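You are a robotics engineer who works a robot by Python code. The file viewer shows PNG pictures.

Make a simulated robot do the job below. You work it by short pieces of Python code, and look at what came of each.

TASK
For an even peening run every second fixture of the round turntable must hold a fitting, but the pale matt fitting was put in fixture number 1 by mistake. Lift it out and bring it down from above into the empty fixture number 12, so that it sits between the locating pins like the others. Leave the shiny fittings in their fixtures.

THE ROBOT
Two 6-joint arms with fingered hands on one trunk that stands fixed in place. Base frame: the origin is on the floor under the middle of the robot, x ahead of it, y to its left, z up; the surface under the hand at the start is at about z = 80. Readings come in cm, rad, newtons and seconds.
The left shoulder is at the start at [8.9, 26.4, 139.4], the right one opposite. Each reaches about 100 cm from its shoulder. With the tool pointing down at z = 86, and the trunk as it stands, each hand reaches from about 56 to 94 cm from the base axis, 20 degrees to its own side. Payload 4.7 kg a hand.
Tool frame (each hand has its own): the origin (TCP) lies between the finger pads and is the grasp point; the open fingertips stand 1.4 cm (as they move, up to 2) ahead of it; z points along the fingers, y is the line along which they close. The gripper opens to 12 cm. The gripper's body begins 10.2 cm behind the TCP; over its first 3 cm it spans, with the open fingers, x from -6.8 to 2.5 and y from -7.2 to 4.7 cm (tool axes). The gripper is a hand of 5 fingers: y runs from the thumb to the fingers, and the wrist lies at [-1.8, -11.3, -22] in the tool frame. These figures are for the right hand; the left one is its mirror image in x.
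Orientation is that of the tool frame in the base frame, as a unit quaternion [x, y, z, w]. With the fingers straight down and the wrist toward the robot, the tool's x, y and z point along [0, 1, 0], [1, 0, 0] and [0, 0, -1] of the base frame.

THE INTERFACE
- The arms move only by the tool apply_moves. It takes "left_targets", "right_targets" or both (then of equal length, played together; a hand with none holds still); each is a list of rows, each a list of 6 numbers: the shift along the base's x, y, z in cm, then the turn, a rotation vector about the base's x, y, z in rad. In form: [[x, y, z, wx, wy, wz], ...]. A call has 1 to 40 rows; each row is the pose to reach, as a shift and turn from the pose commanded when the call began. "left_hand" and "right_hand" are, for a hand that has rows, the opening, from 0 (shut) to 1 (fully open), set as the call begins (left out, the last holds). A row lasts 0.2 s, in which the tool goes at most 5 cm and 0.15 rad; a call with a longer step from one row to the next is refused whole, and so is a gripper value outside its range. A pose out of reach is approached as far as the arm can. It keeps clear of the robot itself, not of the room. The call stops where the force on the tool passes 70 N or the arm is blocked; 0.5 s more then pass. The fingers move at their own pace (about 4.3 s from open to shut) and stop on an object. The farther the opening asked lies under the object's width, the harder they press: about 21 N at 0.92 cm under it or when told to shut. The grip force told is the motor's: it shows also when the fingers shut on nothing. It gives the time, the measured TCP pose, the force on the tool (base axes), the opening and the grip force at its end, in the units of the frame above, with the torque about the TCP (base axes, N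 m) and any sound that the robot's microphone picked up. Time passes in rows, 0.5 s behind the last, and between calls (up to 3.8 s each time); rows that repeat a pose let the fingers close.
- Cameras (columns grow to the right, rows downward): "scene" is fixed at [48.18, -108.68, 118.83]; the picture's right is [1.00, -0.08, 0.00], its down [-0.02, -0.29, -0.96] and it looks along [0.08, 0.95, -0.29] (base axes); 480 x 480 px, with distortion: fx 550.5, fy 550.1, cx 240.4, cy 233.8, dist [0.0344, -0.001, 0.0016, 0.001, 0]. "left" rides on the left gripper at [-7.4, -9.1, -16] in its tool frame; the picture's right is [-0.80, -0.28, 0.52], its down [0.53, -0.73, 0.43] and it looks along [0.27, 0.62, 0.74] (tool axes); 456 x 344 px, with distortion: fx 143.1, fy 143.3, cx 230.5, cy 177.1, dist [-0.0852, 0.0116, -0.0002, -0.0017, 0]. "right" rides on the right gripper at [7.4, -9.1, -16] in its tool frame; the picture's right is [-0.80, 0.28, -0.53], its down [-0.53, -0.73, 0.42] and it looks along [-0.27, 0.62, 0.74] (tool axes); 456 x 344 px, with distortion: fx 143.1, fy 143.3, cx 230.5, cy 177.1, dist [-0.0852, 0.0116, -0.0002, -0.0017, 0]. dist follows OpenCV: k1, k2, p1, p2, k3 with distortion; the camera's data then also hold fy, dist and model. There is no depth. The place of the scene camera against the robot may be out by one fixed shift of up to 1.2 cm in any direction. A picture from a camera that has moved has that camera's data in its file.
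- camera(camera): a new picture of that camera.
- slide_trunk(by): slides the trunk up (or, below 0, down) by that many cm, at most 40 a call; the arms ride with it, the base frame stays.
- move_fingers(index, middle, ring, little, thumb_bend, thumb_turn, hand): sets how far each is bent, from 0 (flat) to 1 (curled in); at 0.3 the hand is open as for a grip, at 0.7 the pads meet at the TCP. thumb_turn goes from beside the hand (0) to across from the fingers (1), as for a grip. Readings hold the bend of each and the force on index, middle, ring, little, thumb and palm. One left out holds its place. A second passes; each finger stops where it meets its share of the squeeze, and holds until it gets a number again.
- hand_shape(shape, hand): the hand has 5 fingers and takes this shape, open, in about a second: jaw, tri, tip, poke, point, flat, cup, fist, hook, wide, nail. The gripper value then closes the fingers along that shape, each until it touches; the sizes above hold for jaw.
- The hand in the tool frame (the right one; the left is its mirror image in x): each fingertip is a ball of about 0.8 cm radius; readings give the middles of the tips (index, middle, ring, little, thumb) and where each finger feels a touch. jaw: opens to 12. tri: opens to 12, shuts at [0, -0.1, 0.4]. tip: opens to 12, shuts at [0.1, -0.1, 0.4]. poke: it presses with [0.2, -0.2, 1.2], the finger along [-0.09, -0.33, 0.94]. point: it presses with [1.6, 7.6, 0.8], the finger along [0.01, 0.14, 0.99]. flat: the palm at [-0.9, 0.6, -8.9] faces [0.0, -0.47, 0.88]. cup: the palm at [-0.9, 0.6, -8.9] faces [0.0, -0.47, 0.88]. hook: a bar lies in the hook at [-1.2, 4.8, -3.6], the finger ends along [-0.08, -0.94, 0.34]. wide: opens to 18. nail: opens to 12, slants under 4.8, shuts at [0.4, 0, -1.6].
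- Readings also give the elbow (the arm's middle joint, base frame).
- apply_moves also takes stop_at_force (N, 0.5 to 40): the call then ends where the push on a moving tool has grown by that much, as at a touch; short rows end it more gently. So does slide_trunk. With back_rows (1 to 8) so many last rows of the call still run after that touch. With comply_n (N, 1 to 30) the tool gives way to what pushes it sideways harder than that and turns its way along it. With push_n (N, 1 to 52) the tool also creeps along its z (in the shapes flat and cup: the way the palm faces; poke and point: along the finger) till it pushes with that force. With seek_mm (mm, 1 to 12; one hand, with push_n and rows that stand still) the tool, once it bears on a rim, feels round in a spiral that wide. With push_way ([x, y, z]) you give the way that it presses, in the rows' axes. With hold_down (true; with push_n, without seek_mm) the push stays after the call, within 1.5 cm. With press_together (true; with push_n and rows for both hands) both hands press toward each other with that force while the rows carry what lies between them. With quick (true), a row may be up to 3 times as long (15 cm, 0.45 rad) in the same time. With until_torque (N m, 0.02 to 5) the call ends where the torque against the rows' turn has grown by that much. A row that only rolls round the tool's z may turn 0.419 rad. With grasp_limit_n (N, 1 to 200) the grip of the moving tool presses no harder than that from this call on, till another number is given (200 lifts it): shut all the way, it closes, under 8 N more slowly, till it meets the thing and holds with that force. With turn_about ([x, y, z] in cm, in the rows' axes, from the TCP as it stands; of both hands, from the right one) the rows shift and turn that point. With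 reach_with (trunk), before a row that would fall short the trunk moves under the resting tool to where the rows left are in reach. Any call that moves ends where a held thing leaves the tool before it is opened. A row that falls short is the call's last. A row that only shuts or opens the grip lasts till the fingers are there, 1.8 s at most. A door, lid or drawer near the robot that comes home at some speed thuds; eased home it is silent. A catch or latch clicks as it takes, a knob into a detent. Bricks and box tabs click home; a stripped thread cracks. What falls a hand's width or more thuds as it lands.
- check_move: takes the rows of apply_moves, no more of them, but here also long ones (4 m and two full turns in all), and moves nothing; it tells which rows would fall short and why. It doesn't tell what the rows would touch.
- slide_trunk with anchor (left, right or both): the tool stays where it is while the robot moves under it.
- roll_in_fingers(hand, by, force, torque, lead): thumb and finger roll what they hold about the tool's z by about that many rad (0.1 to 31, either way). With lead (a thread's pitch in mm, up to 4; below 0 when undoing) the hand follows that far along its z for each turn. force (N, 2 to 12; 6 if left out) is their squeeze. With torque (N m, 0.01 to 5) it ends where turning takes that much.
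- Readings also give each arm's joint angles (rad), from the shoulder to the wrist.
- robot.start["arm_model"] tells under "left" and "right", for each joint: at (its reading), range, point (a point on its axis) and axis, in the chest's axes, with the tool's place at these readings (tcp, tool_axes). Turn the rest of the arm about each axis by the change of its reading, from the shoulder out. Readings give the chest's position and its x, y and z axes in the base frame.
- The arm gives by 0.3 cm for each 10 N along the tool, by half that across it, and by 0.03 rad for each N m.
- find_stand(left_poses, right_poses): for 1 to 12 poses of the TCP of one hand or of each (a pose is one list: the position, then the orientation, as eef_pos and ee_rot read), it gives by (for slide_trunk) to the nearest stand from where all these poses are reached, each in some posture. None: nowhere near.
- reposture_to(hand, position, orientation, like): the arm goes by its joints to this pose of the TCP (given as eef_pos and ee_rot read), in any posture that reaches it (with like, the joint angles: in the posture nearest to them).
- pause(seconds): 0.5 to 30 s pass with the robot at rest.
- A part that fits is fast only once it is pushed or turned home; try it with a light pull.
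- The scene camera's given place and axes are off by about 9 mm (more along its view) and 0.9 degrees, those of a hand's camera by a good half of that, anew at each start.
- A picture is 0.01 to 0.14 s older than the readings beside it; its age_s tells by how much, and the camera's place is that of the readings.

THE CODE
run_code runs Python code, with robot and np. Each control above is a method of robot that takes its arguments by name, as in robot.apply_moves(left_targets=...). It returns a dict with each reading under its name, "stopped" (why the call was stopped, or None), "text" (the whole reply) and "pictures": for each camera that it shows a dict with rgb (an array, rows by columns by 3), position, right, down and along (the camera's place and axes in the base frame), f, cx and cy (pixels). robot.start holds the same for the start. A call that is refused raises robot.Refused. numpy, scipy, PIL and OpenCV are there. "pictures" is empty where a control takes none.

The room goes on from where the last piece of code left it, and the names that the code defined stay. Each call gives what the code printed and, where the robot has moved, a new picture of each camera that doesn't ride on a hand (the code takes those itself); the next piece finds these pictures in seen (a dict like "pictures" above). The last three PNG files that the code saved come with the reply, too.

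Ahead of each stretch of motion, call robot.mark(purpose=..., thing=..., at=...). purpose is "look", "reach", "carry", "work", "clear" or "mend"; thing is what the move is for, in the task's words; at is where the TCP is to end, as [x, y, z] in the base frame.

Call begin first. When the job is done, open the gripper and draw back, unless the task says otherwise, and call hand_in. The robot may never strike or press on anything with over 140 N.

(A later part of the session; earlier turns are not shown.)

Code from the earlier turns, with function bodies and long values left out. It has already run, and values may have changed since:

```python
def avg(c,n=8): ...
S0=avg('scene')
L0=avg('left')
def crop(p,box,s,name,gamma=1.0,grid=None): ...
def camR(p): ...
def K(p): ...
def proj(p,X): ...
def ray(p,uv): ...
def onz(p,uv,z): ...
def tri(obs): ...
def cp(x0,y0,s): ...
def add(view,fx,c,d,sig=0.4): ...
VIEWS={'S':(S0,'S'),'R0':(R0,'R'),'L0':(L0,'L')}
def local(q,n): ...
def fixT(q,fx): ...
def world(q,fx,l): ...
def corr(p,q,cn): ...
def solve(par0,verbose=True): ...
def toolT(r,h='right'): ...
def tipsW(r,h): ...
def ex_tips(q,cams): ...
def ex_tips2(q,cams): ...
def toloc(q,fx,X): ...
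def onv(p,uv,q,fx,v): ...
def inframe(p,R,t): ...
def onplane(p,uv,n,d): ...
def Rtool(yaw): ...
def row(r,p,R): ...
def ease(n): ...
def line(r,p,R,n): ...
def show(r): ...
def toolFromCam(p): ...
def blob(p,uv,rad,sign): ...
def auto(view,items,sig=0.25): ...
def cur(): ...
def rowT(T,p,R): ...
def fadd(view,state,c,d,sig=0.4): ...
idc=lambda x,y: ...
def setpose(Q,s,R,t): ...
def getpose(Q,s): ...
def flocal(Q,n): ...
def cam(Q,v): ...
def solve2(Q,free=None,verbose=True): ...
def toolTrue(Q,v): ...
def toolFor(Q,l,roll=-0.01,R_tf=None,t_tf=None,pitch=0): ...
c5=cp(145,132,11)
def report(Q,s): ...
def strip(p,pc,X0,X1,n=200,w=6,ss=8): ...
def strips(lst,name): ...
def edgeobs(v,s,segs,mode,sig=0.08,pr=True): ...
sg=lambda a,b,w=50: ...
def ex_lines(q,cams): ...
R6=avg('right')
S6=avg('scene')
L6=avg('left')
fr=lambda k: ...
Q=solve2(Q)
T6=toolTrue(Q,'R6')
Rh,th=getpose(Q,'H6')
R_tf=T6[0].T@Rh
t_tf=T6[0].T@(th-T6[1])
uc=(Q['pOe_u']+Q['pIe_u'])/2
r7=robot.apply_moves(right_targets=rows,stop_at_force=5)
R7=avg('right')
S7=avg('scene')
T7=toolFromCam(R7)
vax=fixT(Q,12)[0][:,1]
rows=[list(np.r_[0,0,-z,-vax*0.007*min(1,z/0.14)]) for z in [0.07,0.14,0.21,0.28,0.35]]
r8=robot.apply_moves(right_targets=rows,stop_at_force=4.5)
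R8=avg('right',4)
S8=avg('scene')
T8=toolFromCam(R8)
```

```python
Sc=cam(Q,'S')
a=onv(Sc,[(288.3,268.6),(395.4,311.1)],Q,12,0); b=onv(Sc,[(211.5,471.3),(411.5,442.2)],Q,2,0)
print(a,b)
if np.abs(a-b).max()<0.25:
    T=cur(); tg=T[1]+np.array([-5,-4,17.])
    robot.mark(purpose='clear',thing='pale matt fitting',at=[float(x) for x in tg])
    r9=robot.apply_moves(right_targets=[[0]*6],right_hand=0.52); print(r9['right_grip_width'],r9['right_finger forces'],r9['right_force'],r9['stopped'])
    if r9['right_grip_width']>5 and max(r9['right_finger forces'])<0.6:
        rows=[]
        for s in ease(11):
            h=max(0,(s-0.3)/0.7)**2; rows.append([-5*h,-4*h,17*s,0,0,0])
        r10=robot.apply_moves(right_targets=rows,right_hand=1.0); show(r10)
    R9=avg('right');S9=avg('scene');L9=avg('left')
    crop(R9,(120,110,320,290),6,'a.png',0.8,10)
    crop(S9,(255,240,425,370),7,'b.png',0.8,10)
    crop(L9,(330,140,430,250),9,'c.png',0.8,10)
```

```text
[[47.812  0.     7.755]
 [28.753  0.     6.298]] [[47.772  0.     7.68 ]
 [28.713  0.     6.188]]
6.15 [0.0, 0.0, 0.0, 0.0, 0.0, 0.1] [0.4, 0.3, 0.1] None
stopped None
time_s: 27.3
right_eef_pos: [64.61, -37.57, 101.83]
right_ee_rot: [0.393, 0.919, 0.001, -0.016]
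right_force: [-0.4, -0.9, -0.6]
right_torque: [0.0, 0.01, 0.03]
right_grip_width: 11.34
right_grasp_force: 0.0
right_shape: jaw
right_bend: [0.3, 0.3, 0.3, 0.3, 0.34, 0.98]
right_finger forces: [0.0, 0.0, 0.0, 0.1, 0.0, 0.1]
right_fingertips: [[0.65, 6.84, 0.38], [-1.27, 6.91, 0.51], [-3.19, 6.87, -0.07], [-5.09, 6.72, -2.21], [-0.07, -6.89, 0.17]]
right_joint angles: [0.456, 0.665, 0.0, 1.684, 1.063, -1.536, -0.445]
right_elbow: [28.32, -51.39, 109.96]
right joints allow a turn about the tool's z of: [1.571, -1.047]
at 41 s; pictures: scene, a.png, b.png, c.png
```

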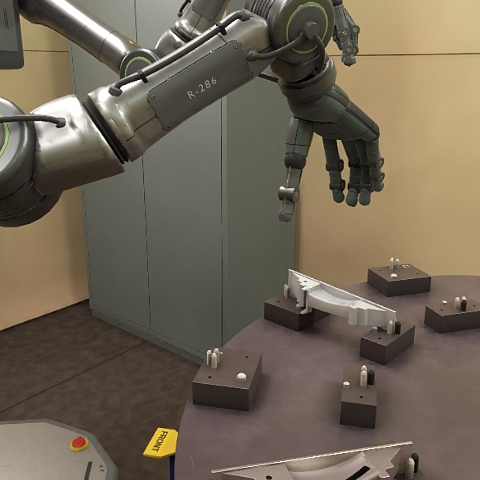

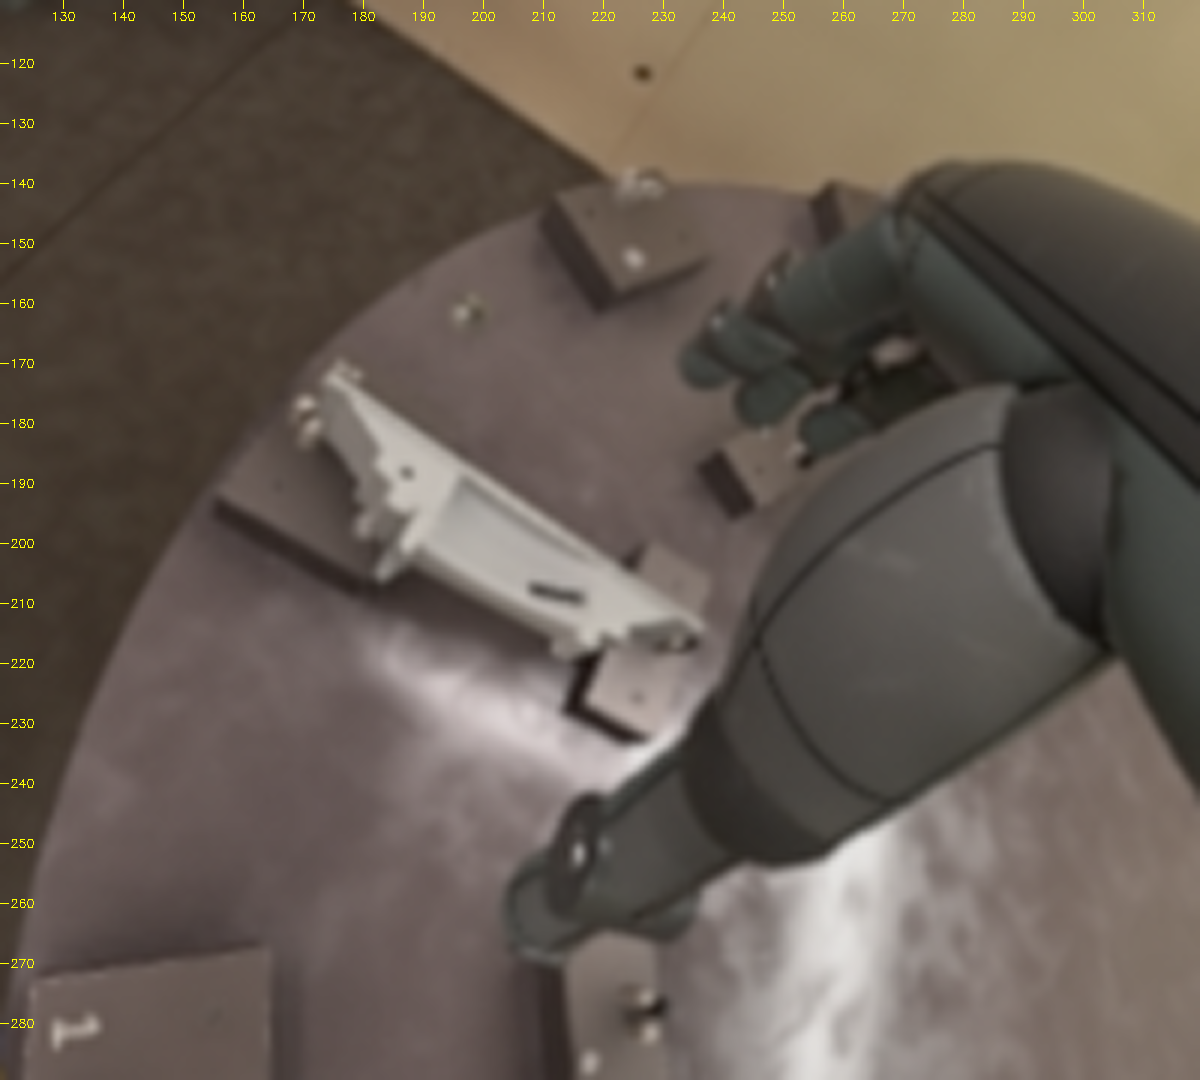

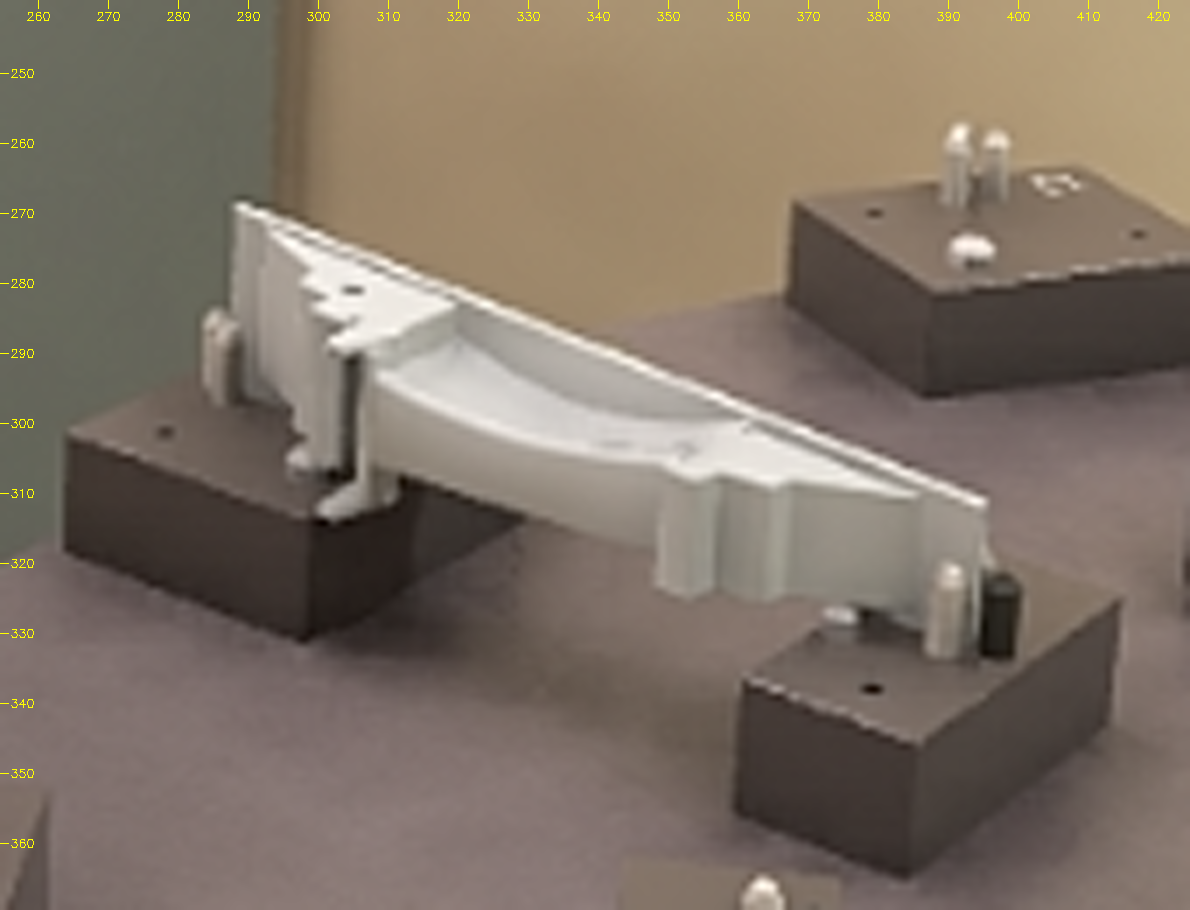

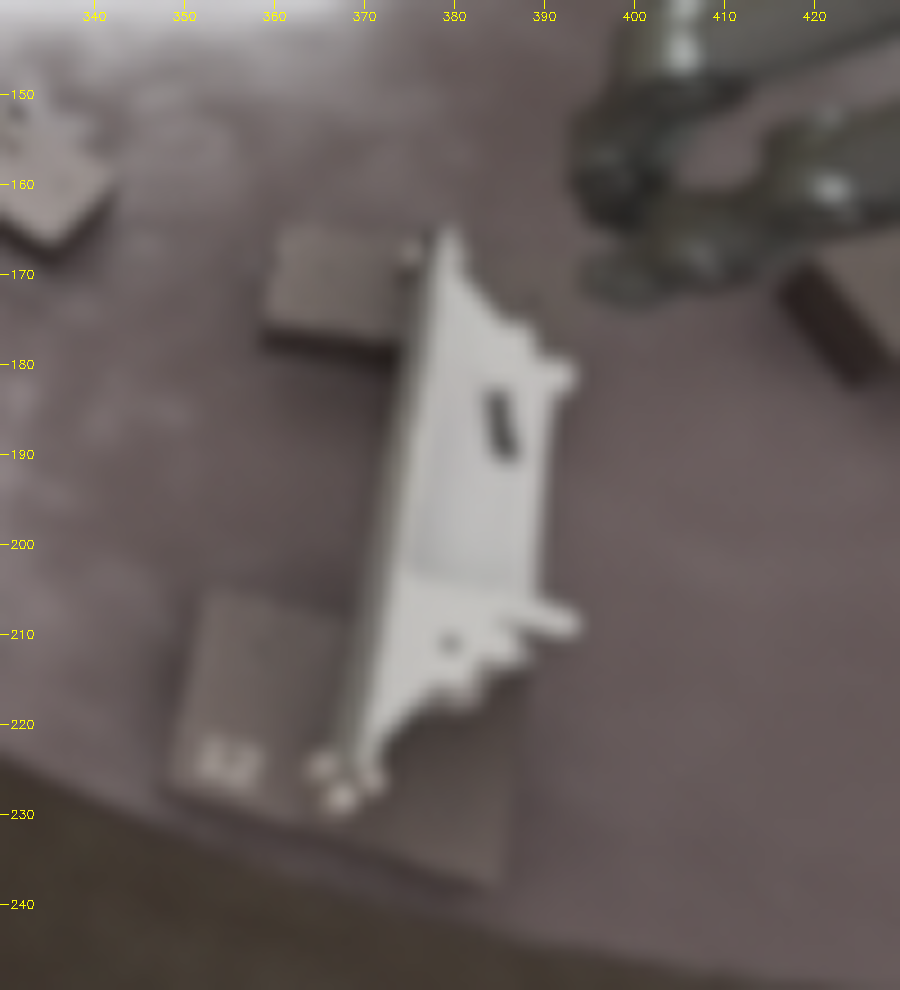

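```python
print('fixture 2 change',np.abs(S9['rgb'][466:480,215:425]-S0['rgb'][466:480,215:425]).mean())
for uv in [(278.2,301.3),(379.2,337.9),(209.3,376.7),(268.3,476.6)]: print(blob(S9,uv,2.5,-1)-blob(S0,uv,2.5,-1))
crop(R9,(0,0,456,344),3,'a.png',0.7)
crop(L9,(240,0,456,260),4,'b.png',0.7)
```

```text
fixture 2 change 5.9071426
[ 0.016 -0.047]
[-0.025 -0.034]
[-0.026  0.013]
[0.    0.023]
at 41 s; pictures: a.png, b.png
```

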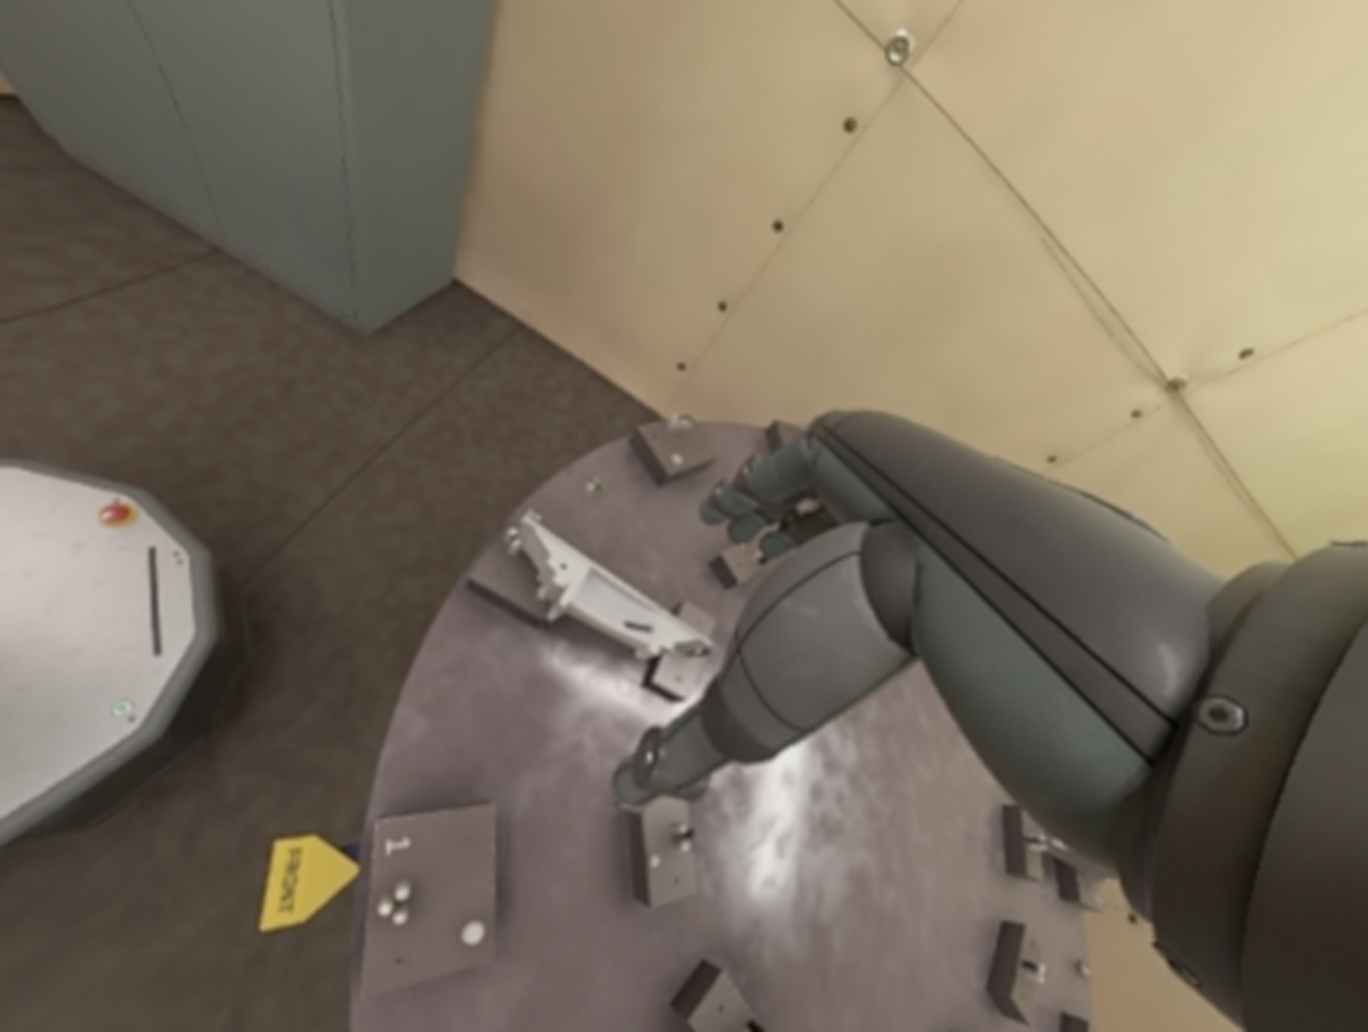

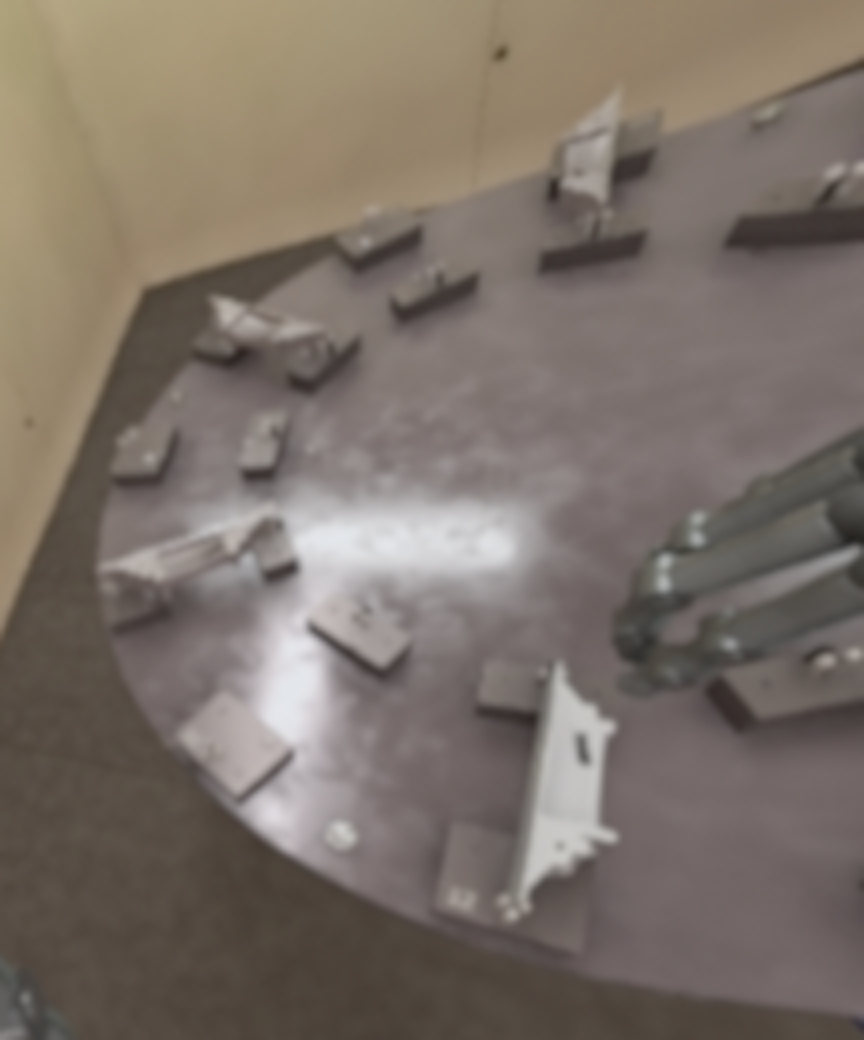

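Request:
hand_in()

```text
Handed in.
```

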